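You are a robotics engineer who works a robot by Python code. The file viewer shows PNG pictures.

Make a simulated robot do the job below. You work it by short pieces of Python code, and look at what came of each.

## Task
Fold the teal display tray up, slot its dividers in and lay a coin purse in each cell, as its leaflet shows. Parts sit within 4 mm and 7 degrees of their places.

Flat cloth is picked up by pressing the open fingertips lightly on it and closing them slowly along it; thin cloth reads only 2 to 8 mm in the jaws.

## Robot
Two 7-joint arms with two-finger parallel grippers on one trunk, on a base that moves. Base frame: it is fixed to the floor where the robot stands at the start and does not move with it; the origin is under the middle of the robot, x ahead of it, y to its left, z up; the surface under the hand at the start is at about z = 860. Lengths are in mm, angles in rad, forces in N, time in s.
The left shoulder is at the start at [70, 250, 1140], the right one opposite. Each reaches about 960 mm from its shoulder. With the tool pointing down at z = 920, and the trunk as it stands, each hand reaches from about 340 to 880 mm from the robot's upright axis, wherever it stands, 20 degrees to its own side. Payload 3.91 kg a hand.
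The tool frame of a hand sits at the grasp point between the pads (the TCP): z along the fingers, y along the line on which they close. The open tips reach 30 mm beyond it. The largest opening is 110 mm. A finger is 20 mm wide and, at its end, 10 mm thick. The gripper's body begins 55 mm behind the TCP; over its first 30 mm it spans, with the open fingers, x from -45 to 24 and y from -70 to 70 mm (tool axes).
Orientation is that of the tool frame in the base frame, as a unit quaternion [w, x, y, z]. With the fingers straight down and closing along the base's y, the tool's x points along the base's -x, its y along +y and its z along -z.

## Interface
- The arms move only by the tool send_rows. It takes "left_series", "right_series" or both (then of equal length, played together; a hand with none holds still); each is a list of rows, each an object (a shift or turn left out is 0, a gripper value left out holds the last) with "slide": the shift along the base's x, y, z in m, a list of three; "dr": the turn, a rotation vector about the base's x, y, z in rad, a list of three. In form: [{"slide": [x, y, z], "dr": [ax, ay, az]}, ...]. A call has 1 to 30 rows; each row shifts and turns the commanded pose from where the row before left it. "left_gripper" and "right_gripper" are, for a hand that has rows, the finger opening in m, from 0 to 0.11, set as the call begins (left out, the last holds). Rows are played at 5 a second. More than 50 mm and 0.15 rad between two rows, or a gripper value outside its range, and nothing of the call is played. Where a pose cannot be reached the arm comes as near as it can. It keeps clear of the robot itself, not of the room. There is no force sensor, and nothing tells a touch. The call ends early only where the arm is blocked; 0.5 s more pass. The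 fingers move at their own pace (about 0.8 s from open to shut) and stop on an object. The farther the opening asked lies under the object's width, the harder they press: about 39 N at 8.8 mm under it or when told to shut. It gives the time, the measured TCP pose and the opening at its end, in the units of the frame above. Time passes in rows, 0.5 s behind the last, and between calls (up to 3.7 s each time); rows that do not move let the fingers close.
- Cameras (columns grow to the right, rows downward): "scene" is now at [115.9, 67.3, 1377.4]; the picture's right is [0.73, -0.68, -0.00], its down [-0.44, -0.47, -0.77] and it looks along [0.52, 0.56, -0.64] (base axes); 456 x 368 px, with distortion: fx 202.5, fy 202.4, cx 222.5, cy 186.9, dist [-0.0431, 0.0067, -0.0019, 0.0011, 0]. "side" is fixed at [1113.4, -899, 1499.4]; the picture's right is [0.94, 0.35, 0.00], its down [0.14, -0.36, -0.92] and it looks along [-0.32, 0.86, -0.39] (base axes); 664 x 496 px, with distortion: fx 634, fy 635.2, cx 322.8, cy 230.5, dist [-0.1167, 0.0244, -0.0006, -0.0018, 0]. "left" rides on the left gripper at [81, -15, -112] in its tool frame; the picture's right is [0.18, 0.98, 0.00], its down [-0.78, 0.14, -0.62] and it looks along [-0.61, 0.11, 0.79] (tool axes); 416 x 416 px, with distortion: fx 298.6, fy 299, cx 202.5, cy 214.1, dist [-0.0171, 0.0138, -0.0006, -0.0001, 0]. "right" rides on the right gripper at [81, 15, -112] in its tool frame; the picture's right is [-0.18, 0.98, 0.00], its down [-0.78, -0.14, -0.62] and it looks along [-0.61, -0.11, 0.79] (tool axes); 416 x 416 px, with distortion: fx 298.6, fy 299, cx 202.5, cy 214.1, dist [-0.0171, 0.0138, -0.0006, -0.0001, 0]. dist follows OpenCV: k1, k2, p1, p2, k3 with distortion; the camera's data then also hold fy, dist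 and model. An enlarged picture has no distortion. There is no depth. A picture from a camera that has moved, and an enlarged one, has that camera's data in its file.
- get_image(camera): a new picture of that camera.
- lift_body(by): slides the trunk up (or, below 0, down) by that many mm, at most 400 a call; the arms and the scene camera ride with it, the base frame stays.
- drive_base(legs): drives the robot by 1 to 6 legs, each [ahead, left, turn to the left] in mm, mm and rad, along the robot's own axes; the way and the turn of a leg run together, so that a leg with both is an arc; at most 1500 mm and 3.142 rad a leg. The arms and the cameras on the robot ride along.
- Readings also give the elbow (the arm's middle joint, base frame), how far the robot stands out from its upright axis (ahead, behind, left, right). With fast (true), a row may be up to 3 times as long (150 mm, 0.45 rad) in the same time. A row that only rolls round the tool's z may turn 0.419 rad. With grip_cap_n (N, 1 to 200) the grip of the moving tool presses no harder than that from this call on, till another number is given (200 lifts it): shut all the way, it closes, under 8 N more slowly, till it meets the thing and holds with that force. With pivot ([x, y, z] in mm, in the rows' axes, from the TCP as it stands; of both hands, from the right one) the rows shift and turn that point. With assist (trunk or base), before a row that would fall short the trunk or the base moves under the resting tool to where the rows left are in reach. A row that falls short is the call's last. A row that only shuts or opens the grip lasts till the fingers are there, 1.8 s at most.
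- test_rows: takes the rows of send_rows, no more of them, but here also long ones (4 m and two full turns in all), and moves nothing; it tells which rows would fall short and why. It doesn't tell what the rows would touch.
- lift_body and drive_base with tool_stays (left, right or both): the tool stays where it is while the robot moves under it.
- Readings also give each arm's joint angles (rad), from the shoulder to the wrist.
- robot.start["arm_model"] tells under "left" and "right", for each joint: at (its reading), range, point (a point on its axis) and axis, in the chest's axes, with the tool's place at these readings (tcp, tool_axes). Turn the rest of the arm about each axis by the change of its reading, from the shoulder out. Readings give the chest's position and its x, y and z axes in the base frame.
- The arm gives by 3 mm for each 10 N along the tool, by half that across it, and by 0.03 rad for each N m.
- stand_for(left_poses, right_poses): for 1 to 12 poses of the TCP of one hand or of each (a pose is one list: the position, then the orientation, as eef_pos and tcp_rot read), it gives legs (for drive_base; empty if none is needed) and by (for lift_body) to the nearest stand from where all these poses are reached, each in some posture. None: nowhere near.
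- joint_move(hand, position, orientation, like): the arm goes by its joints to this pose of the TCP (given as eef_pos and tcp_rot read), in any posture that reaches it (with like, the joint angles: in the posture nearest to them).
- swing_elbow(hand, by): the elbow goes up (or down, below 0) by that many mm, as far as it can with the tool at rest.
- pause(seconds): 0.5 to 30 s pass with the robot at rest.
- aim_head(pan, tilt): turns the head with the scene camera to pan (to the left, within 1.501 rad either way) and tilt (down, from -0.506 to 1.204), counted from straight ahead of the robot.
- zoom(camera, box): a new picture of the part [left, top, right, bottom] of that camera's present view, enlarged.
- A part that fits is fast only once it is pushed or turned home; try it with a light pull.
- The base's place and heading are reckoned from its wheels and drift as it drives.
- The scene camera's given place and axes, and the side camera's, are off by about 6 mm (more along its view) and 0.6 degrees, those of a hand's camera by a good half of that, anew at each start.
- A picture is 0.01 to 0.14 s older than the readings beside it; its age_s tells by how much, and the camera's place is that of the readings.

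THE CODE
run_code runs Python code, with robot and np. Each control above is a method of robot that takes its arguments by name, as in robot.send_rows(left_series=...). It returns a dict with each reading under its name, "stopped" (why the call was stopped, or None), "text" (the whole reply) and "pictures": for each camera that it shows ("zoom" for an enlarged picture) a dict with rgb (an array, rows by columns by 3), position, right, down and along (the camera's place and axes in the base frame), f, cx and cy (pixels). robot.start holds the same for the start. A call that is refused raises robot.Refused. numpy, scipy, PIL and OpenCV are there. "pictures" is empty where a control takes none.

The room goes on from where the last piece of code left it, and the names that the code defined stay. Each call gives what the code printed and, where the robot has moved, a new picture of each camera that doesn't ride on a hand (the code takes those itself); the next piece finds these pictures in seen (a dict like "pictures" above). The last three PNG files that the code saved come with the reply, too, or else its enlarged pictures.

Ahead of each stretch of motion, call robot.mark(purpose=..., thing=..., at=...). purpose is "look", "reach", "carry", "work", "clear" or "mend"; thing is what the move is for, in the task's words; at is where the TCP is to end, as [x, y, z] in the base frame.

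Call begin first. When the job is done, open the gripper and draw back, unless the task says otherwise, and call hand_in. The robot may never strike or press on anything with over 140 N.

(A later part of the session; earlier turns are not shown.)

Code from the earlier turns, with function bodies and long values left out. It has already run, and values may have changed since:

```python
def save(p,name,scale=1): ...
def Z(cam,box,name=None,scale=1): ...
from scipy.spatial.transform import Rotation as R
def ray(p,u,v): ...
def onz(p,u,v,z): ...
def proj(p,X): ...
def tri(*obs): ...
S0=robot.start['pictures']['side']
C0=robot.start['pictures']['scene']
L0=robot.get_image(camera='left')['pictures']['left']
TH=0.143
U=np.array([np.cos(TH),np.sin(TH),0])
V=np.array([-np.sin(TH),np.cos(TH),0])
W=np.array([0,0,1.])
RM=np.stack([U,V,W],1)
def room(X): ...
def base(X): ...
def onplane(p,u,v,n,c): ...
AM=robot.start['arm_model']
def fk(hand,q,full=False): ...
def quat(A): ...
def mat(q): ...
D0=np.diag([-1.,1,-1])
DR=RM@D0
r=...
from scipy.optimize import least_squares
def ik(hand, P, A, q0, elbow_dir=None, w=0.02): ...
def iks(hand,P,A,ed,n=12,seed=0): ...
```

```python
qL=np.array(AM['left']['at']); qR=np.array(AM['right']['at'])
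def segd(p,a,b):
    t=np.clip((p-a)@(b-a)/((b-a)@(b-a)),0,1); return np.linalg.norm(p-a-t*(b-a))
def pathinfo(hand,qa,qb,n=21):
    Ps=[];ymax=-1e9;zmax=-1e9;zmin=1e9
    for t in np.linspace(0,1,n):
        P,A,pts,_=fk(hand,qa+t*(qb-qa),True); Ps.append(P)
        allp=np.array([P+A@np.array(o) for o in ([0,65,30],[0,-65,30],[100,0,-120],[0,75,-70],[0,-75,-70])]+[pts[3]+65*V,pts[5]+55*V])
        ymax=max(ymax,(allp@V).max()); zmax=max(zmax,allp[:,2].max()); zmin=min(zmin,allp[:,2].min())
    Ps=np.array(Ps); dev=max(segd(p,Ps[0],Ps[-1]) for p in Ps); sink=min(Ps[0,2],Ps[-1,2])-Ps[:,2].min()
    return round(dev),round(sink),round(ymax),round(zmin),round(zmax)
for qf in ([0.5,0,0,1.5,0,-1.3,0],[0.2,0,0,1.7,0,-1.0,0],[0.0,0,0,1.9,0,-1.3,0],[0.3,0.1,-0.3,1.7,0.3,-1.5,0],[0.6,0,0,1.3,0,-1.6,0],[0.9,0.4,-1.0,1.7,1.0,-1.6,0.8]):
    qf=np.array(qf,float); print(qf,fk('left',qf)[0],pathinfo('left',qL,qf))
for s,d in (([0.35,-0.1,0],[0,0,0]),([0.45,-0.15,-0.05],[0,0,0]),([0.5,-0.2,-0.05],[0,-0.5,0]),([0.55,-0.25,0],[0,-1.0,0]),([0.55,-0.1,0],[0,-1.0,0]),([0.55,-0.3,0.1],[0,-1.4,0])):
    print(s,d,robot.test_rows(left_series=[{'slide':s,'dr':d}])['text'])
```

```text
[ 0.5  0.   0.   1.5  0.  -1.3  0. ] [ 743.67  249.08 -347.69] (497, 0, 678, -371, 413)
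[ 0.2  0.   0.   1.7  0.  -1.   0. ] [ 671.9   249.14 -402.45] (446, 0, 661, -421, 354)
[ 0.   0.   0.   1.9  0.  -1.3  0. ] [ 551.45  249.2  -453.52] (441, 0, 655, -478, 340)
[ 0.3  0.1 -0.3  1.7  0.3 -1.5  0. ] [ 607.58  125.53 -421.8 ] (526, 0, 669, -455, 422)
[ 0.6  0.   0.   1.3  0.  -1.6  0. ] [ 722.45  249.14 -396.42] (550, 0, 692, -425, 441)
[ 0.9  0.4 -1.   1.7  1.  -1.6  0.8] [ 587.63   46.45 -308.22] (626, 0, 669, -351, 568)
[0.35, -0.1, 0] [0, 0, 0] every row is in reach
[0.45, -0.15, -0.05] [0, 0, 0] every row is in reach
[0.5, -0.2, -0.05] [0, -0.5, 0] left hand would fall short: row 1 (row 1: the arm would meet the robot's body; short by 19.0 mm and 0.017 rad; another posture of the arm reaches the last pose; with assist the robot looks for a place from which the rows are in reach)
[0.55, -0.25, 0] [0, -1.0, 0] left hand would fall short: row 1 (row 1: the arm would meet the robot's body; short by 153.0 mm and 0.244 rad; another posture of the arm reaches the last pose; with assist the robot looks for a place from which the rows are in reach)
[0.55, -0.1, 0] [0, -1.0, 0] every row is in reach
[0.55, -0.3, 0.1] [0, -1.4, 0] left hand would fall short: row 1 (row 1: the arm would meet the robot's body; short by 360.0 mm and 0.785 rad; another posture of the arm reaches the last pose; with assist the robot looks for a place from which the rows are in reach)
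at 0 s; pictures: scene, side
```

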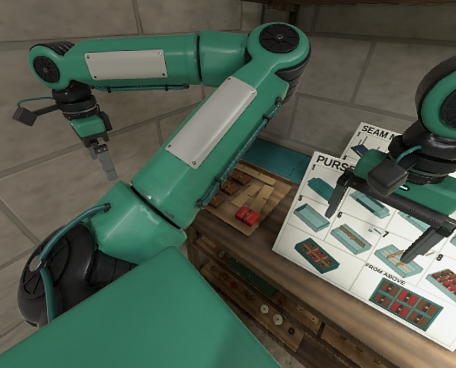

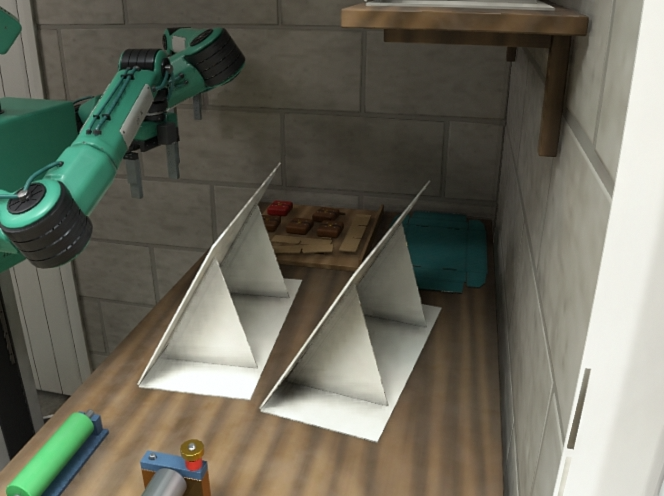

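```python
from scipy.spatial.transform import Slerp
ST={}; CMD={}
def upd(r,reset=()):
    for k,v in r.items():
        if k not in('pictures','text'): ST[k]=v
    for h in reset: CMD[h]=pose(h)
def pose(h): return np.array(ST[h+'_eef_pos'],float), mat(ST[h+'_tcp_rot'])
upd(robot.start,('left','right'))
def show(hs=('left','right')):
    for h in hs:
        P,A=pose(h); Pc,Ac=CMD[h]
        print(h,'tcp',room(P).round(1),'err',room(P-Pc).round(1),'rot',np.degrees(room(R.from_matrix(A@Ac.T).as_rotvec())).round(1),'open',ST[h+'_opening'],'elbow',room(ST[h+'_elbow']).round(),'q',np.array(ST[h+'_joint angles']))
    print('t',ST['time_s'],'chest',room(ST['chest position']).round(),'stopped',ST['stopped'])
def Rr(axis,deg): 
    a=np.array(axis,float); return R.from_rotvec(a/np.linalg.norm(a)*np.radians(deg)).as_matrix()
def ori(yaw=0,pitch=0,side=0):
    # room-frame tool orientation: yaw about z, then lean (pitch: fingers toward +u, side: fingers toward +v)
    return Rr([1,0,0],side)@Rr([0,1,0],-pitch)@Rr([0,0,1],yaw)@D0
def nrows(h,wps,step,rstep):
    P,A=CMD[h]; ns=[]
    for w in wps:
        Pn,An=base(w[0]),(A if w[1] is None else RM@w[1]); st=w[2] if len(w)>2 else step
        ns.append(max(1,int(np.ceil(max(np.linalg.norm(Pn-P)/st,np.linalg.norm(R.from_matrix(An@A.T).as_rotvec())/rstep)-1e-6)))); P,A=Pn,An
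    return ns
def mkrows(h,wps,ns):
    P,A=CMD[h]; rows=[]
    for w,n in zip(wps,ns):
        Pn,An=base(w[0]),(A if w[1] is None else RM@w[1])
        rv=R.from_matrix(An@A.T).as_rotvec()/n; d=(Pn-P)/n/1000
        rows+=[{'slide':[float(x) for x in d],'dr':[float(x) for x in rv]} for _ in range(n)]; P,A=Pn,An
    return rows,(P,A)
def go(left=None,right=None,lg=None,rg=None,step=45,rstep=0.14,test=False,quiet=False,**kw):
    W_={h:w for h,w in (('left',left),('right',right)) if w is not None}
    ns={h:nrows(h,w,step,rstep) for h,w in W_.items()}
    if len(W_)==2 and len(left)==len(right):
        m=[max(a,b) for a,b in zip(ns['left'],ns['right'])]; ns={h:m for h in W_}
    rows={};end={}
    for h in W_: rows[h],end[h]=mkrows(h,W_[h],ns[h])
    N=max(len(x) for x in rows.values())
    for h in rows: rows[h]+=[{'slide':[0,0,0]}]*(N-len(rows[h]))
    if test:
        if N>30:
            for h in W_: rows[h],_=mkrows(h,W_[h],[1]*len(W_[h]))
        print(N,'rows:',robot.test_rows(**{h+'_series':x for h,x in rows.items()})['text']); return
    for i in range(0,N,30):
        a={h+'_series':x[i:i+30] for h,x in rows.items()}
        if lg is not None: a['left_gripper']=lg/1000
        if rg is not None: a['right_gripper']=rg/1000
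        r=robot.send_rows(**a,**kw); upd(r)
        if r['stopped'] or 'short' in r['text']:
            print('!!',r['text']); 
            for h in W_: CMD[h]=pose(h)
            return False
    for h in W_: CMD[h]=end[h]
    if not quiet: show(tuple(W_))
    return True
robot.mark(purpose='reach',thing='teal display tray',at=list(base([760,330,1190])))
r=robot.lift_body(by=160); upd(r,('left','right')); show()
Lw=[([620,380,1250],ori(0,25)),([770,350,1170],ori(0,65))]
Rw=[([480,-90,1300],ori(5,5)),([520,-150,1300],ori(10,10))]
go(left=Lw,right=Rw,test=True)
p=Z('scene',[270,170,456,368],'a.png',2)
```

```text
left tcp [ 249.1  521.8 1289.9] err [0. 0. 0.] rot [0. 0. 0.] open 109.9 elbow [ 461.  221. 1480.] q [2.03 0.04 1.18 2.26 0.99 1.54 0.76]
right tcp [ 424.8  -12.3 1301.6] err [0. 0. 0.] rot [0. 0. 0.] open 110.0 elbow [ 425. -347. 1333.] q [ 1.63  0.13 -1.1   1.85  1.77 -2.01  1.78]
t 2.5 chest [   5.    1. 1299.] stopped None
14 rows: every row is in reach
at 2 s; pictures: scene, side, a.png
```

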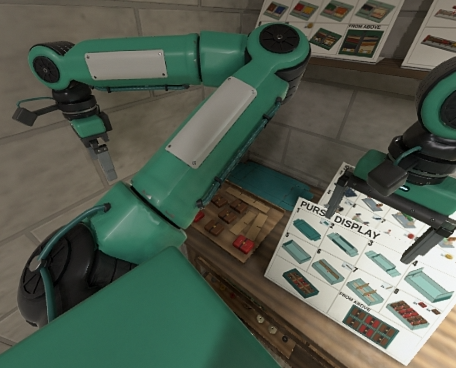

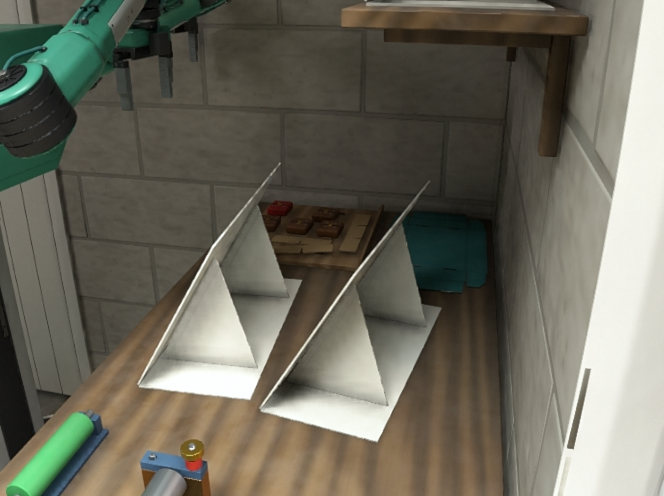

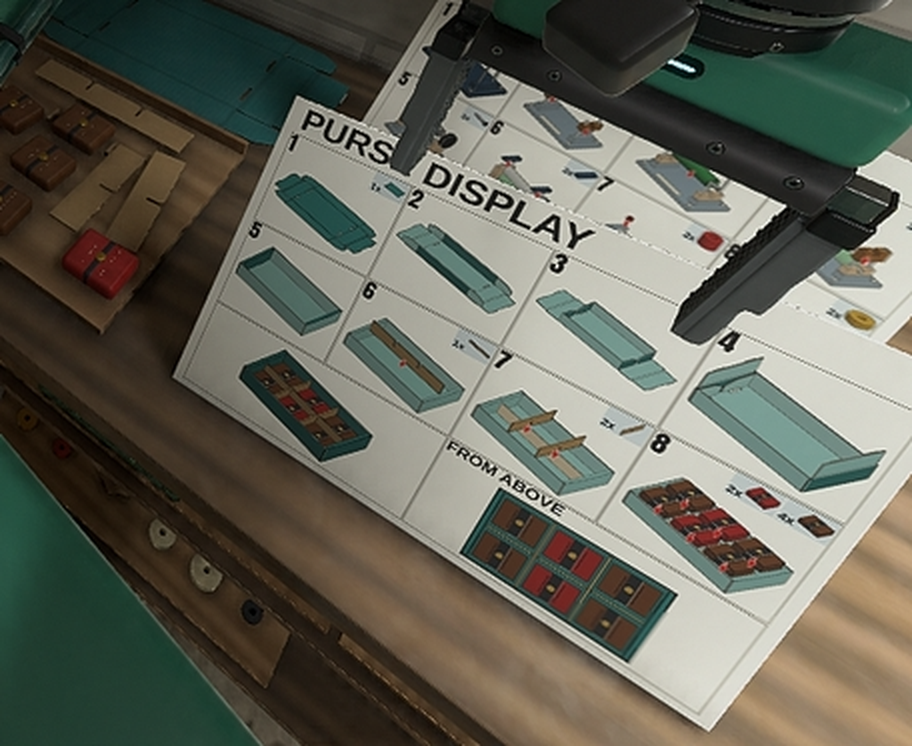

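```python
p=Z('scene',[335,225,411,290],'a.png',2)
p=Z('scene',[390,250,456,330],'b.png',2)
PT1=Z('scene',[228,150,320,215],'c.png',2)
```

```text
at 2 s; pictures: a.png, b.png, c.png
```

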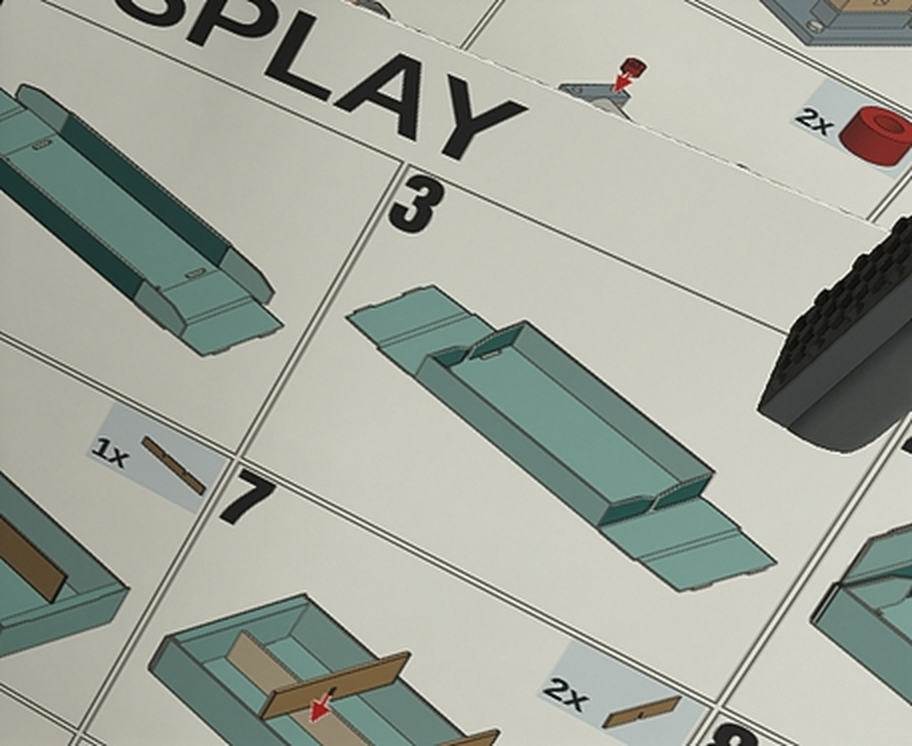

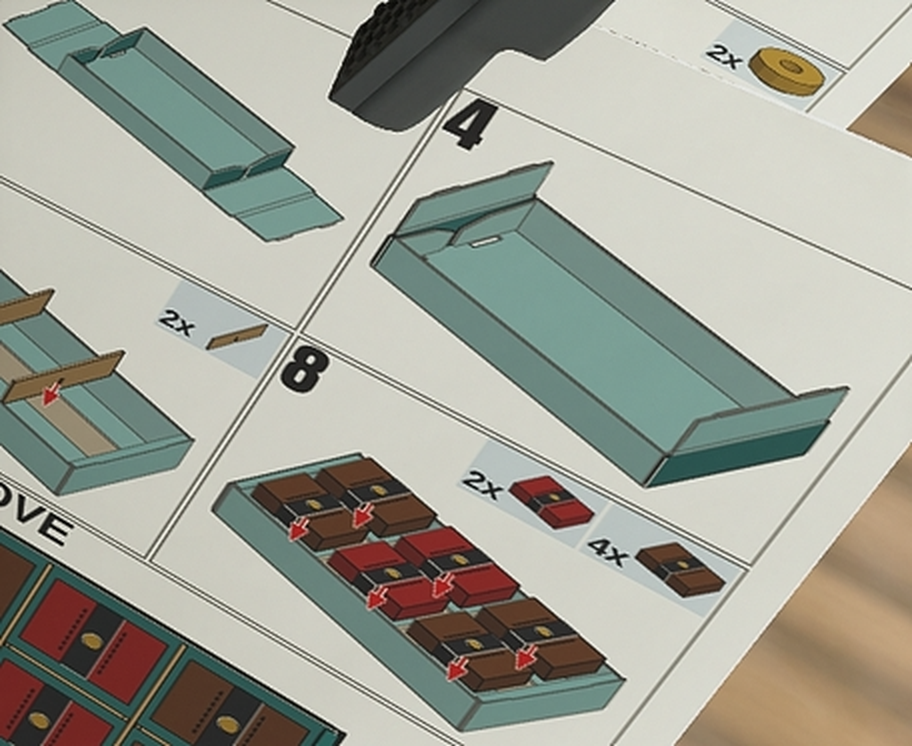

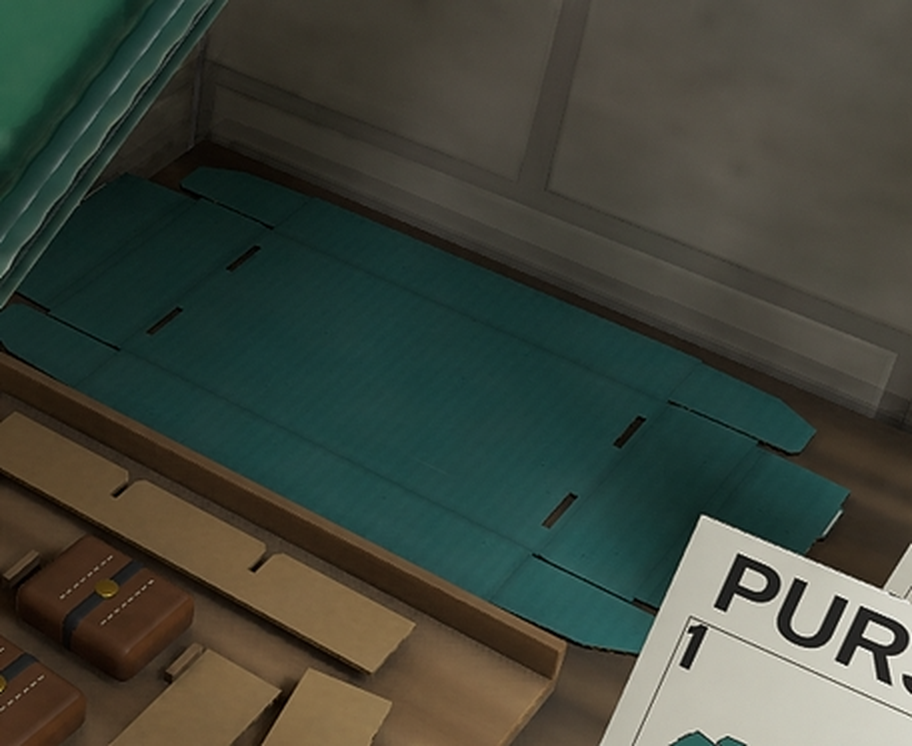

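```python
p=Z('scene',[255,0,456,75],'a.png',2)
go(left=Lw,right=Rw)
```

```text
left tcp [ 767.2  349.  1172.5] err [-2.8 -1.   2.5] rot [-0.2 -0.   0.1] open 109.9 elbow [ 435.  111. 1493.] q [ 2.12 -0.23  2.4   1.83  2.64  0.91  0.98]
right tcp [ 517.8 -150.  1299.8] err [-2.2 -0.  -0.2] rot [ 0.4  0.  -0.1] open 110.0 elbow [ 352. -487. 1392.] q [ 1.81  0.51 -1.36  1.85  1.7  -1.76  1.04]
t 7.0 chest [   5.   -1. 1300.] stopped None
at 7 s; pictures: scene, side, a.png
```

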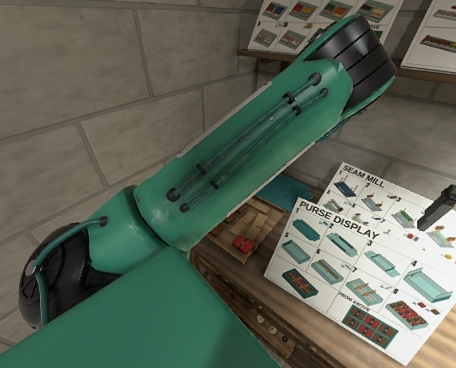

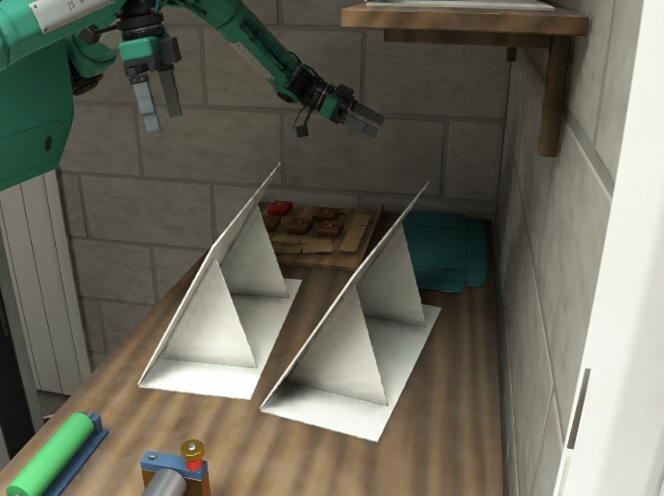

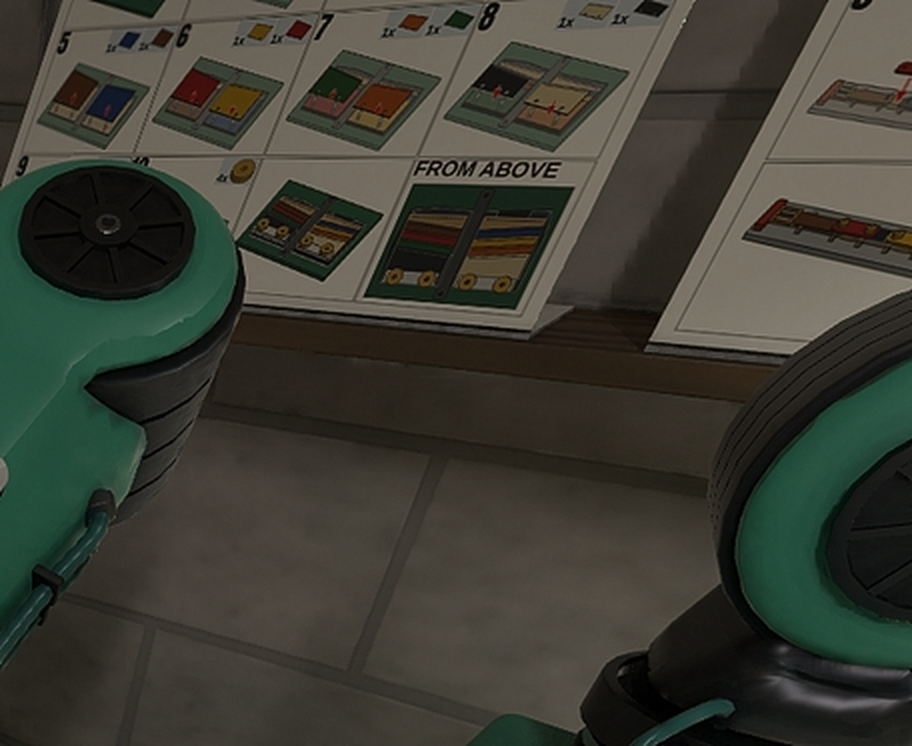

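```python
def jac(hand,q):
    P,A,pts,axs=fk(hand,q,True)
    return P,A,pts,np.vstack([np.cross(axs,P-pts).T/1000,axs.T])
def track(hand,q,poses,n=20,Wt=None):
    q=np.array(q,float); P0,A0=fk(hand,q); out=[]
    Wi=np.eye(7) if Wt is None else np.diag(1/np.array(Wt,float))
    for P1,A1 in poses:
        rv=R.from_matrix(A1@A0.T).as_rotvec()
        for t in np.linspace(0,1,n+1)[1:]:
            Pt=P0+t*(P1-P0); At=R.from_rotvec(rv*t).as_matrix()@A0
            for it in range(4):
                P,A,pts,J=jac(hand,q); e=np.r_[(Pt-P)/1000,R.from_matrix(At@A.T).as_rotvec()]
                q=q+Wi@J.T@np.linalg.solve(J@Wi@J.T+1e-5*np.eye(6),e)
            out.append(q.copy())
        P0,A0=P1,A1
    return np.array(out)
def chest():
    return np.array(ST['chest position']),np.array(ST['chest axes']).T
def tochest(w):
    c,C=chest(); return C.T@(base(w[0])-c), C.T@RM@w[1]
print(track('left',qL,[tochest(w) for w in Lw])[-1], ST['left_joint angles'])
print(track('right',qR,[tochest(w) for w in Rw])[-1], ST['right_joint angles'])
q1=np.array(ST['left_joint angles'])
for qf in ([0.5,0,0,1.5,0,-1.3,0],[0.2,0,0,1.7,0,-1.0,0],[0.4,0,0,1.7,0,-0.9,0],[0.7,0,0,1.3,0,-0.9,0],[0.9,0,0,1.0,0,-1.0,0]):
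    qf=np.array(qf,float); print(qf,fk('left',qf)[0],pathinfo('left',q1,qf))
```

```text
[ 1.56 -0.49  1.69  1.81  2.75  1.17  1.63] [2.117, -0.229, 2.395, 1.833, 2.642, 0.906, 0.979]
[ 1.58  0.43 -1.07  1.83  1.54 -2.    1.05] [1.813, 0.511, -1.358, 1.848, 1.702, -1.763, 1.045]
[ 0.5  0.   0.   1.5  0.  -1.3  0. ] [ 743.67  249.08 -347.69] (412, 0, 733, -371, 217)
[ 0.2  0.   0.   1.7  0.  -1.   0. ] [ 671.9   249.14 -402.45] (418, 0, 733, -421, 193)
[ 0.4  0.   0.   1.7  0.  -0.9  0. ] [ 747.65  248.98 -256.68] (429, 0, 731, -359, 208)
[ 0.7  0.   0.   1.3  0.  -0.9  0. ] [ 853.89  248.96 -239.78] (403, 0, 722, -291, 253)
[ 0.9  0.   0.   1.   0.  -1.   0. ] [ 898.02  248.97 -246.56] (407, 0, 707, -265, 294)
at 7 s; pictures: none, as the robot has not moved
```

```python
def tchest(hand,Pc,Ar,via=None):
    c,C=chest(); P,A=CMD[hand]; rows=[]
    for (p_,a_) in (via or [])+[(Pc,Ar)]:
        Pn=c+np.array(p_,float); An=a_
        rows.append({'slide':list((Pn-P)/1000),'dr':list(R.from_matrix(An@A.T).as_rotvec())}); P,A=Pn,An
    t=robot.test_rows(**{hand+'_series':rows})['text']
    if 'every row' in t: return 'ok'
    import re
    m=re.search(r'\(row \d+: ([^;]*); short by ([\d.]+) mm',t); return (m.group(1)[-14:]+' '+m.group(2)) if m else t
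for pitch in (0,20):
  for x in (620,700,780,850):
    print(pitch,x,[(y,tchest('left',[x,y,-405],ori(0,pitch),via=[([740,400,-300],ori(0,25))])) for y in (120,170,220,280,400)])
```

```text
0 620 [(120, "e robot's body 184.0"), (170, "e robot's body 127.0"), (220, "e robot's body 84.0"), (280, 'ok'), (400, 'ok')]
0 700 [(120, "e robot's body 140.0"), (170, ' the shoulder) 49.0'), (220, 'ok'), (280, 'ok'), (400, 'ok')]
0 780 [(120, ' the shoulder) 11.0'), (170, 'ok'), (220, 'ok'), (280, 'ok'), (400, 'ok')]
0 850 [(120, ' the shoulder) 77.0'), (170, ' the shoulder) 57.0'), (220, ' the shoulder) 46.0'), (280, ' the shoulder) 37.0'), (400, ' the shoulder) 38.0')]
20 620 [(120, "e robot's body 191.0"), (170, "e robot's body 150.0"), (220, ' the shoulder) 97.0'), (280, "e robot's body 38.0"), (400, 'ok')]
20 700 [(120, "e robot's body 160.0"), (170, "e robot's body 105.0"), (220, ' the shoulder) 43.0'), (280, 'ok'), (400, 'ok')]
20 780 [(120, ' the shoulder) 94.0'), (170, 'ok'), (220, 'ok'), (280, 'ok'), (400, 'ok')]
20 850 [(120, "e robot's body 14.0"), (170, 'ok'), (220, 'ok'), (280, 'ok'), (400, 'ok')]
at 7 s; pictures: scene, side
```

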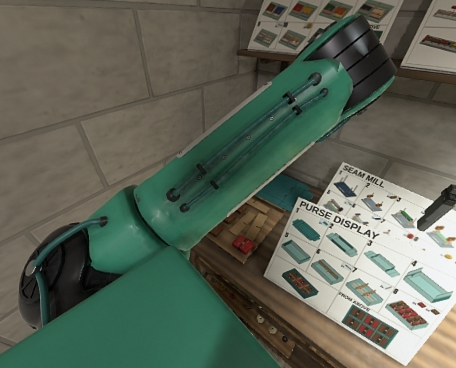

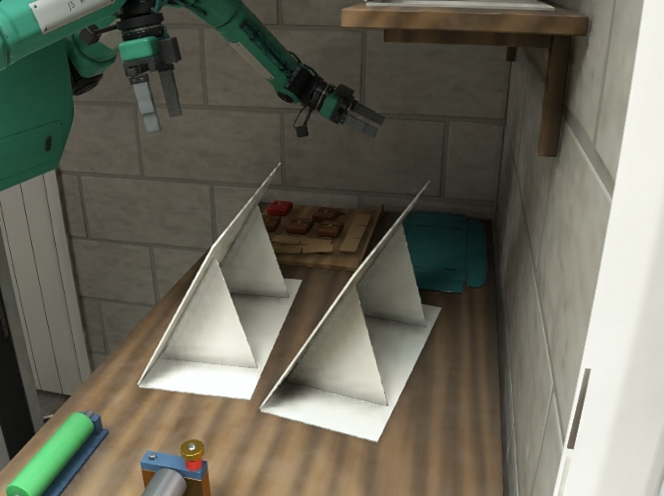

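```python
for vv in (-390,-335,-280): print('shelf front',room(onplane(S0,547/1.6,20/1.6,V,vv)))
sc=robot.get_image(camera='scene')['pictures']['scene']
print('shelf front from head',[room(onz(sc,u,v,1455)) for u,v in ((245,52),(440,76))])
# base rim
for z in (150,250,350):
    print(z,[round(float(np.linalg.norm(onz(L0,u/2,v/2,z)[:2]))) for u,v in ((2,52),(40,54),(90,45),(130,25),(150,2),(180,2),(130,42))])
Lw=[([900,440,1110],ori(0,20))]
go(left=Lw,test=True)
print(tchest('left',[677,289,-190],ori(0,20),via=[([800,400,-190],ori(0,20))]))
```

```text
shelf front [ 848.9  -390.   1457.61]
shelf front [ 838.46 -335.   1454.11]
shelf front [ 828.01 -280.   1450.62]
shelf front from head [array([ 826.92,  515.  , 1455.  ]), array([ 777.87,  -17.75, 1455.  ])]
150 [315, 301, 283, 273, 263, 287, 291]
250 [289, 285, 282, 282, 278, 304, 297]
350 [272, 278, 287, 296, 297, 323, 308]
6 rows: every row is in reach
e robot's body 60.0
at 7 s; pictures: scene, side
```

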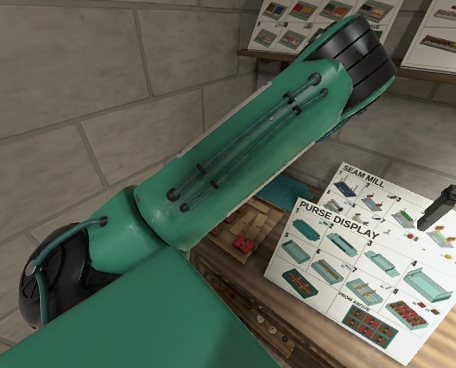

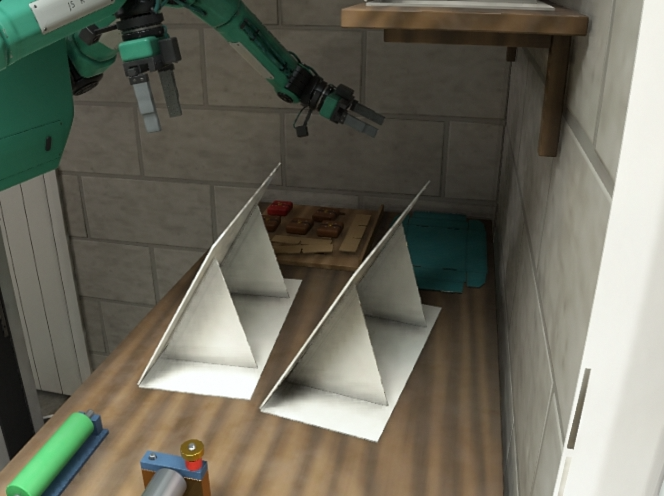

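```python
B=np.array([152.4+4.7,274.5,1299.])
for Pr in ([900,440,1040],[900,480,1040],[930,470,1040],[930,470,1080],[900,500,1080],[880,480,1000]):
    Pc=base(Pr)-B
    print(Pr,Pc.round(),[ (pt,tchest('left',Pc,RM@ori(0,pt),via=[([800,420,Pc[2]],RM@ori(0,pt))])) for pt in (0,10,20)])
```

```text
[900, 440, 1040] [ 671.  289. -259.] [(0, "e robot's body 23.0"), (10, "e robot's body 33.0"), (20, "e robot's body 33.0")]
[900, 480, 1040] [ 665.  329. -259.] [(0, 'ok'), (10, 'ok'), (20, 'ok')]
[930, 470, 1040] [ 696.  323. -259.] [(0, 'ok'), (10, 'ok'), (20, 'ok')]
[930, 470, 1080] [ 696.  323. -219.] [(0, 'ok'), (10, "e robot's body 9.0"), (20, "e robot's body 12.0")]
[900, 500, 1080] [ 662.  349. -219.] [(0, 'ok'), (10, 'ok'), (20, 'ok')]
[880, 480, 1000] [ 646.  326. -299.] [(0, 'ok'), (10, 'ok'), (20, "e robot's body 7.0")]
at 7 s; pictures: scene, side
```

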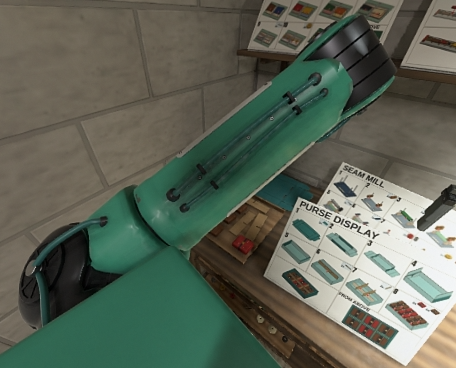

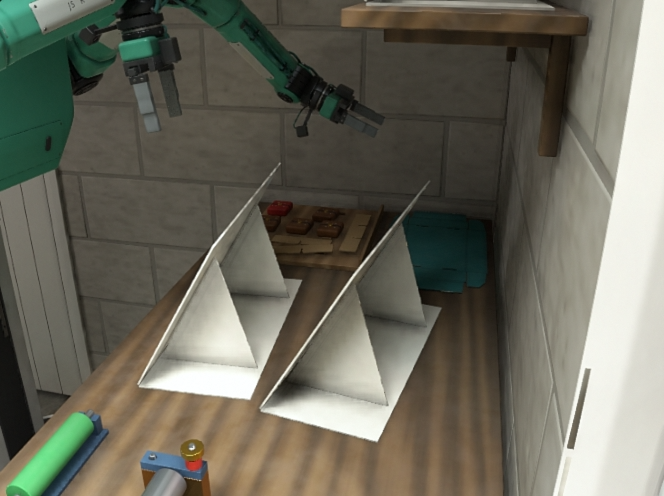

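```python
robot.mark(purpose='reach',thing='teal display tray',at=list(base([905,480,1060])))
Lw=[([905,480,1060],ori(0,18))]
Rw=[([500,-80,1220],ori(15,10))]
go(left=Lw,right=Rw,test=True)
if go(left=Lw,right=Rw):
    L1=robot.get_image(camera='left')['pictures']['left']; save(L1,'a.png',2)
```

```text
6 rows: left hand would fall short: row 6 (row 6: the arm is stretched; short by 6.0 mm and 0.017 rad; no clear posture reaches the last pose from here; it does with the base 100.0 mm ahead and 0.0 to the left; it does with the tool turned by [0.401, -0.314, 0.122] rad about the base axes; with assist the robot looks for a place from which the rows are in reach)
!! time_s: 9.9
left_eef_pos: [827.0, 601.8, 1063.4]
left_tcp_rot: [0.165, -0.072, 0.984, 0.012]
left_opening: 109.9
left_joint angles: [1.52, 0.401, 1.965, 0.131, 1.339, 1.164, 2.728]
left_elbow: [428.5, 423.8, 1274.4]
left hand out of reach, approached as far as the arm can: row 6 (row 6: the arm is stretched; short by 5.0 mm and 0.017 rad)
right_eef_pos: [504.5, -6.5, 1220.5]
right_tcp_rot: [0.088, -0.199, 0.976, -0.003]
right_opening: 110.0
right_joint angles: [1.716, 0.382, -1.433, 1.929, 1.587, -1.667, 1.147]
right_elbow: [442.1, -381.5, 1358.5]
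left joints allow a turn about the tool's z of: [5.76, -0.349]
right joints allow a turn about the tool's z of: [1.745, -4.014]
trunk travel left (down, up): [-736.0, 204.0]
robot x, y, heading: [0.0, -1.4, 0.003]
stands out: [854.0, 290.0, 673.0, 446.0]
chest position: [6.2, 2.4, 1300.9]
chest axes: [[1.0, 0.0, -0.0047], [0.0, 1.0, -0.0013], [0.0047, 0.0013, 1.0]]
head pan, tilt: [0.822, 0.689]
at 10 s; pictures: scene, side
```

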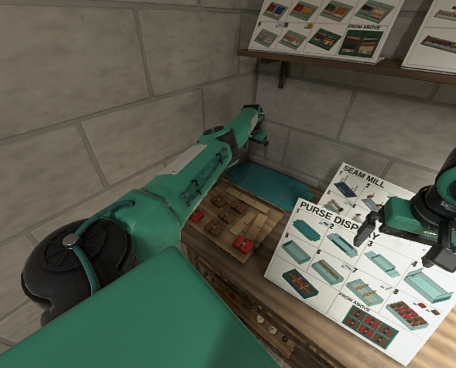

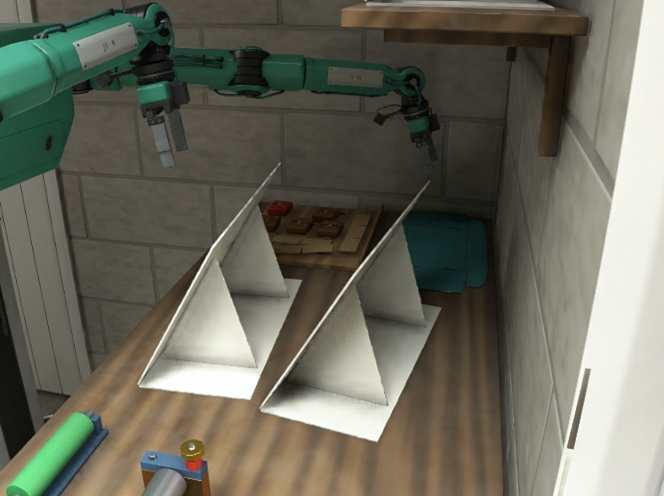

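```python
qa=[2.117,-0.229,2.395,1.833,2.642,0.906,0.979]; qb=[1.813,0.511,-1.358,1.848,1.702,-1.763,1.045]
print(track('left',qa,[fk('left',ST['left_joint angles'])],40)[-1], ST['left_joint angles'])
print(track('right',qb,[fk('right',ST['right_joint angles'])])[-1], ST['right_joint angles'])
L1=robot.get_image(camera='left')['pictures']['left']; save(L1,'a.png',2)
C1=Z('scene',[200,140,320,275],'b.png',2)
C1b=Z('scene',[228,150,320,215],'c.png',2)
```

```text
[1.53 0.4  2.13 0.14 1.17 1.15 2.73] [1.52, 0.401, 1.965, 0.131, 1.339, 1.164, 2.728]
[ 1.72  0.38 -1.44  1.93  1.59 -1.66  1.15] [1.716, 0.382, -1.433, 1.929, 1.587, -1.667, 1.147]
at 10 s; pictures: a.png, b.png, c.png
```

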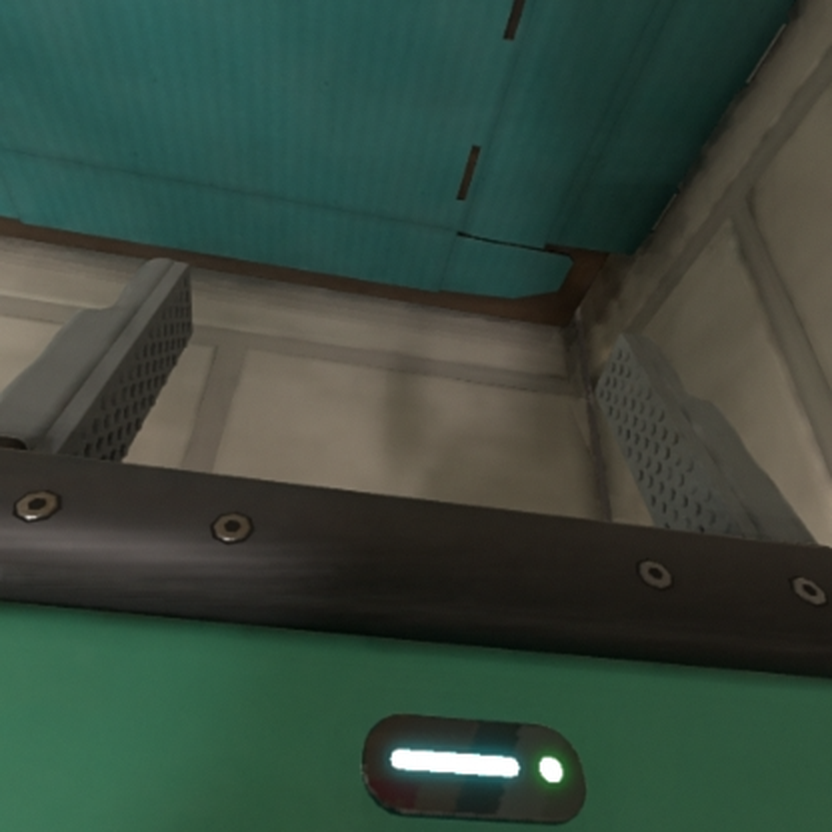

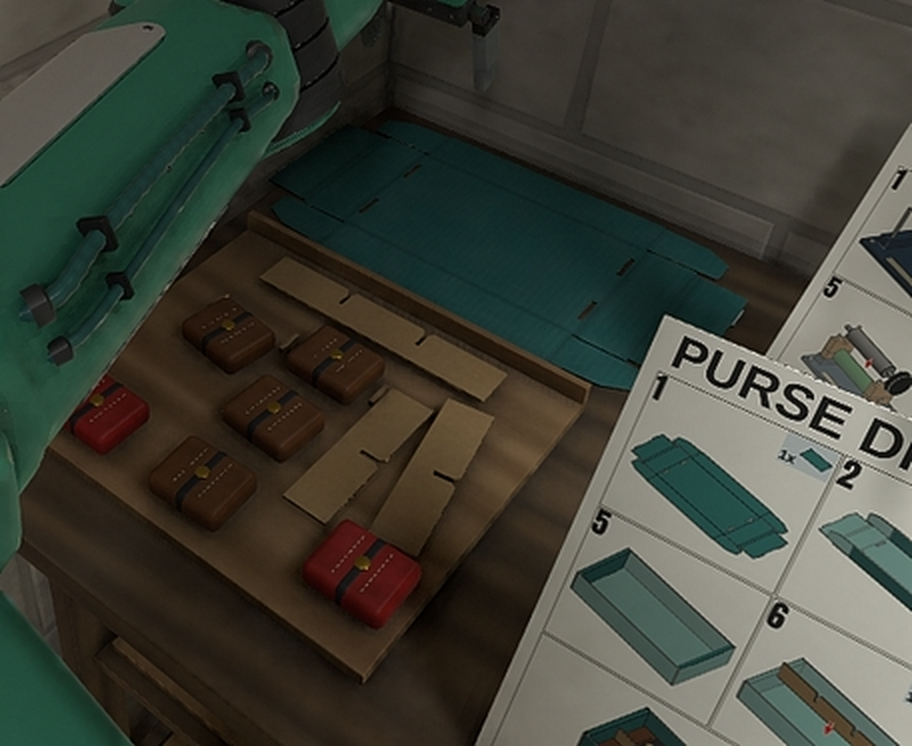

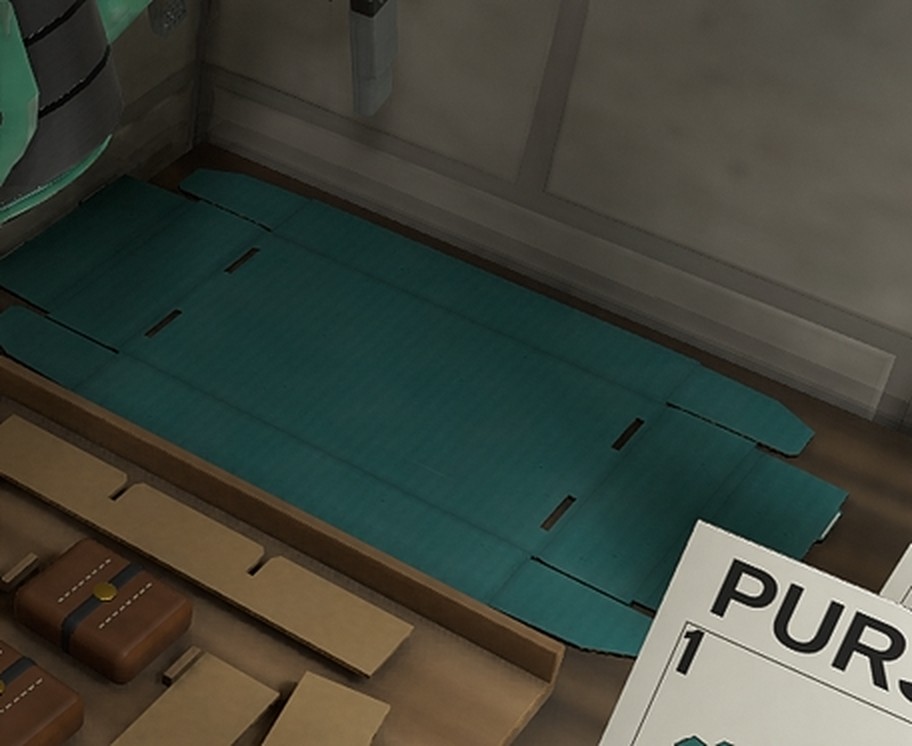

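```python
def enh(p,g=1.8):
    q=dict(p); a=p['rgb'].astype(float); a=a/np.percentile(a,99.5); q['rgb']=(np.clip(a,0,1)**(1/1.3)*255).astype(np.uint8); return q
La=Z('left',[200,50,330,180]); save(enh(La),'a.png',2)
Lb=Z('left',[0,40,130,170]); save(enh(Lb),'b.png',2)
Lc=Z('left',[290,0,416,126]); save(enh(Lc),'c.png',2)
```

```text
at 10 s; pictures: a.png, b.png, c.png
```

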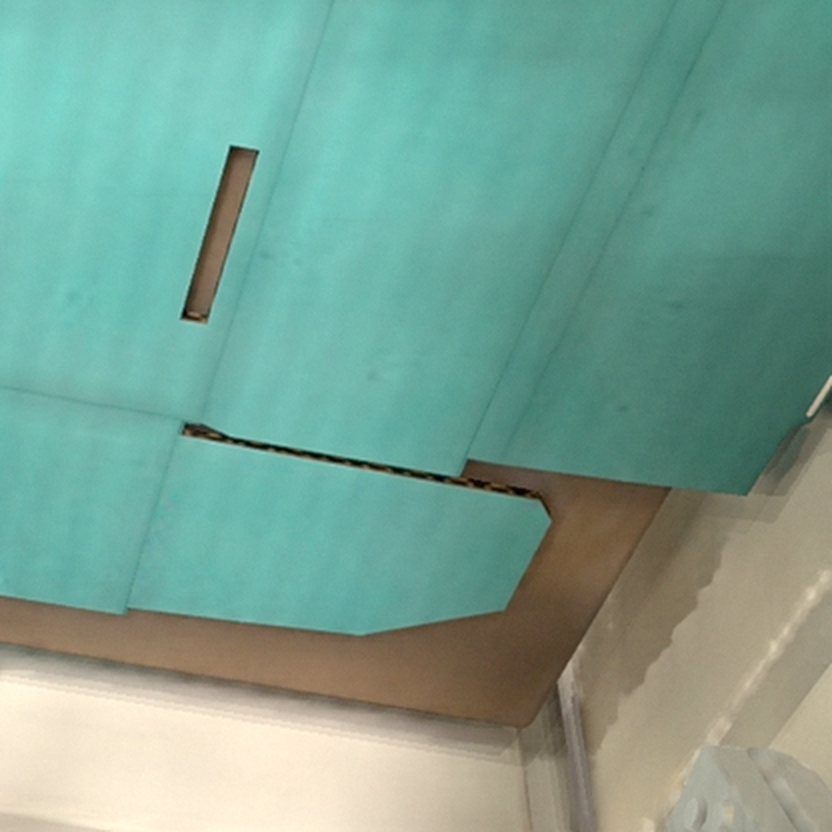

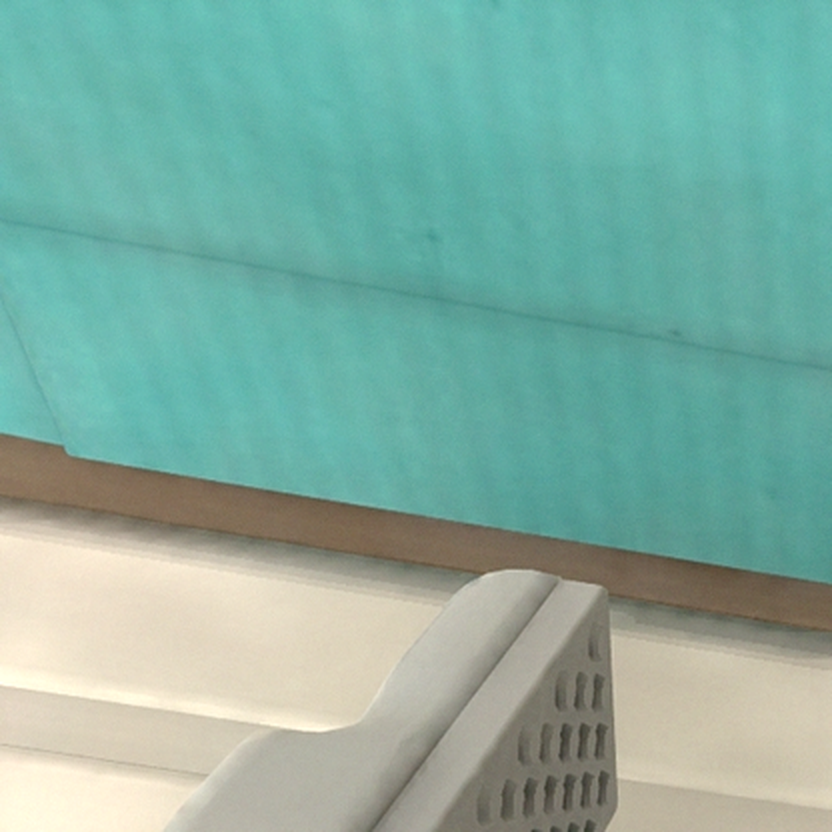

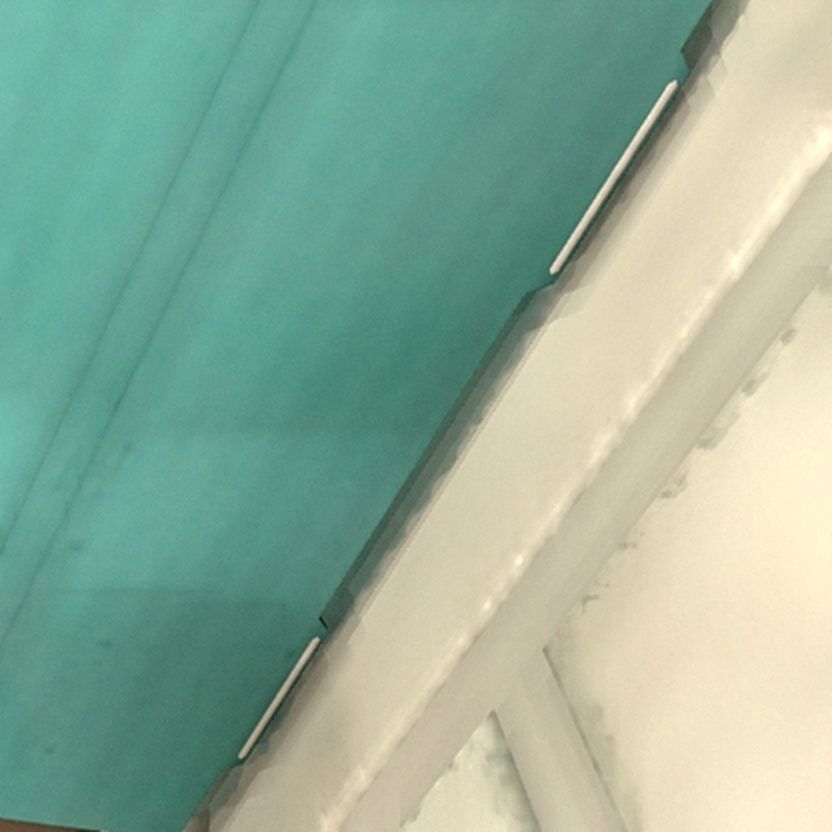

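```python
Sb=Z('side',[390,195,500,300])
F={ # name: (La px), (C1b px), (Sb px)
'slotLF_far':((195,321),(256,249),(598,240)),
'slotLF_near':((244,148),(228,273),(511,235)),
'wallcornerLF':((125,614),(308,198),(790,256)),
'earLF_a':((362,635),(245,172),(775,203)),
'earLF_b':((505,608),(200,170),(738,179)),
'earLF_c':((551,518),(180,184),(678,175)),
'innerLF':((745,495),(128,176),(643,142)),
'outerLF':((461,476),(195,198),(660,193)),
}
for n,(a,b,c) in F.items():
    X,e=tri((La,a[0]/2,a[1]/2),(C1b,b[0]/2,b[1]/2),(Sb,c[0]/1.5,c[1]/1.5)); X2,e2=tri((La,a[0]/2,a[1]/2),(Sb,c[0]/1.5,c[1]/1.5))
    print(n,room(X),e,room(X2),e2,'L',room(onz(La,a[0]/2,a[1]/2,863)),'C',room(onz(C1b,b[0]/2,b[1]/2,863)),'S',room(onz(Sb,c[0]/1.5,c[1]/1.5,863)))
print('table corner',room(onz(La,530/2,726/2,860)),room(onz(Sb,830/1.5,177/1.5,860)))
for n,(u,v) in dict(creaseL=(200,420),creaseL2=(332,0),topcr1=(467,459),topcr2=(506,463),earcr=(183,436),eartip=(540,499),tabend=(806,418)).items(): print(n,room(onz(La,u/2,v/2,863)))
for n,(u,v) in dict(wallRF=(70,455),cr1=(0,218),cr2=(830,368),e2=(830,582)).items(): print(n,room(onz(Lb,u/2,v/2,863)))
for n,(u,v) in dict(baseRF=(667,404),baseRN=(532,558),baseLF=(270,230),baseLN=(117,352),earRFtip=(812,437),innerRF=(848,495),wallRF=(700,362),earRN=(610,657),wallRN=(495,607)).items(): print(n,room(onz(C1b,u/2,v/2,863)))
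for z in (885,895): print('rim',room(onz(C1b,563/2,643/2,z)),room(onz(C1b,0,349/2,z)))
print(room(onz(C1b,558/2,690/2,860)))
```

```text
slotLF_far [991.65 513.76 862.69] [5.2, 1.2, 5.5] [991.87 512.71 863.22] [5.3, 5.3] L [985.73 511.03 863.  ] C [990.23 514.34 863.  ] S [996.11 522.07 863.  ]
slotLF_near [960.05 513.27 862.74] [5.2, 1.0, 5.2] [960.2  512.37 862.96] [5.2, 5.2] L [954.31 510.78 863.  ] C [959.44 514.08 863.  ] S [964.44 520.05 863.  ]
wallcornerLF [1061.27  518.32  860.51] [5.2, 2.5, 5.3] [1061.64  516.21  861.28] [5.0, 5.0] L [1053.35  514.07  863.  ] C [1056.2   518.49  863.  ] S [1065.32  521.64  863.  ]
earLF_a [1056.57  564.03  862.53] [6.0, 0.6, 5.4] [1056.5   564.09  862.17] [5.7, 5.7] L [1048.2   561.03  863.  ] C [1056.89  564.14  863.  ] S [1060.77  573.59  863.  ]
earLF_b [1043.48  588.82  861.38] [5.3, 0.3, 5.3] [1043.47  589.12  861.31] [5.3, 5.3] L [1035.13  585.48  863.  ] C [1041.32  587.23  863.  ] S [1047.31  595.63  863.  ]
earLF_c [1020.83  588.68  861.64] [6.0, 0.8, 5.2] [1020.74  588.95  861.08] [5.6, 5.6] L [1012.31  585.18  863.  ] C [1020.32  588.11  863.  ] S [1024.84  594.92  863.  ]
innerLF [1007.4   619.34  862.38] [5.8, 1.1, 5.2] [1007.37  620.65  861.56] [5.4, 5.4] L [999.73 616.6  863.  ] C [1007.68  618.3   863.  ] S [1011.35  627.59  863.  ]
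outerLF [1014.31  570.74  861.39] [5.9, 2.3, 4.8] [1014.35  568.78  861.44] [5.2, 5.2] L [1006.78  565.77  863.  ] C [1013.09  572.31  863.  ] S [1018.22  574.56  863.  ]
table corner [1067.95  604.42  860.  ] [1082.3   613.13  860.  ]
creaseL [1005.1   516.89  863.  ]
creaseL2 [929.89 517.07 863.  ]
topcr1 [1002.96  565.44  863.  ]
topcr2 [1002.3   572.47  863.  ]
earcr [1009.11  514.8   863.  ]
eartip [1008.61  581.5   863.  ]
tabend [982.06 618.64 863.  ]
wallRF [1054.87  263.08  863.  ]
cr1 [1006.23  269.02  863.  ]
cr2 [1005.72  403.3   863.  ]
e2 [1054.04  401.78  863.  ]
baseRF [1004.79  266.44  863.  ]
baseRN [850.99 269.16 863.  ]
baseLF [1012.27  518.35  863.  ]
baseLN [858.11 521.38 863.  ]
earRFtip [1026.34  196.19  863.  ]
innerRF [993.07 165.4  863.  ]
wallRF [1050.54  267.23  863.  ]
earRN [812.96 211.29 863.  ]
wallRN [809.17 267.73 863.  ]
rim [785.44 226.23 885.  ] [797.28 556.35 885.  ]
rim [775.36 223.54 895.  ] [787.02 548.6  895.  ]
[781.85 221.7  860.  ]
at 10 s; pictures: 115_zoom.png
```

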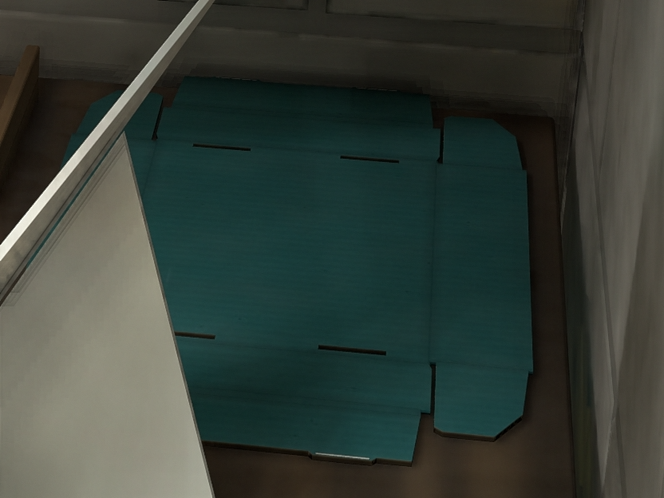

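```python
robot.mark(purpose='reach',thing='teal display tray',at=list(pose('left')[0]))
r=robot.drive_base(legs=[[155,261,0]],tool_stays='left'); print(r['text']); upd(r,('left','right')); show()
r=robot.aim_head(pan=0.3,tilt=0.85); upd(r)
```

```text
time_s: 15.2
left_eef_pos: [819.6, 599.7, 1064.9]
left_tcp_rot: [0.165, -0.074, 0.983, 0.012]
left_opening: 109.9
left_joint angles: [1.836, -0.346, 2.126, 1.473, 1.559, 0.946, 2.143]
left_elbow: [551.2, 314.2, 1390.6]
right_eef_pos: [613.3, 177.6, 1220.6]
right_tcp_rot: [0.088, -0.201, 0.976, -0.001]
right_opening: 110.0
right_joint angles: [1.716, 0.382, -1.433, 1.929, 1.587, -1.667, 1.147]
right_elbow: [553.7, -196.4, 1359.5]
trunk travel left (down, up): [-736.0, 204.0]
robot x, y, heading: [108.6, 184.5, 0.009]
stands out: [740.0, 290.0, 484.0, 448.0]
chest position: [114.4, 183.2, 1301.2]
chest axes: [[1.0, 0.0048, -0.0045], [-0.0048, 1.0, -0.0002], [0.0045, 0.0002, 1.0]]
head pan, tilt: [0.822, 0.689]
cut short: leg 1
left tcp [ 896.7  476.8 1064.9] err [0. 0. 0.] rot [0. 0. 0.] open 109.9 elbow [ 590.  232. 1391.] q [ 1.84 -0.35  2.13  1.47  1.56  0.95  2.14]
right tcp [ 632.4   88.4 1220.6] err [0. 0. 0.] rot [0. 0. 0.] open 110.0 elbow [ 520. -273. 1360.] q [ 1.72  0.38 -1.43  1.93  1.59 -1.67  1.15]
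t 15.2 chest [ 139.  165. 1301.] stopped None
at 16 s; pictures: scene, side
```

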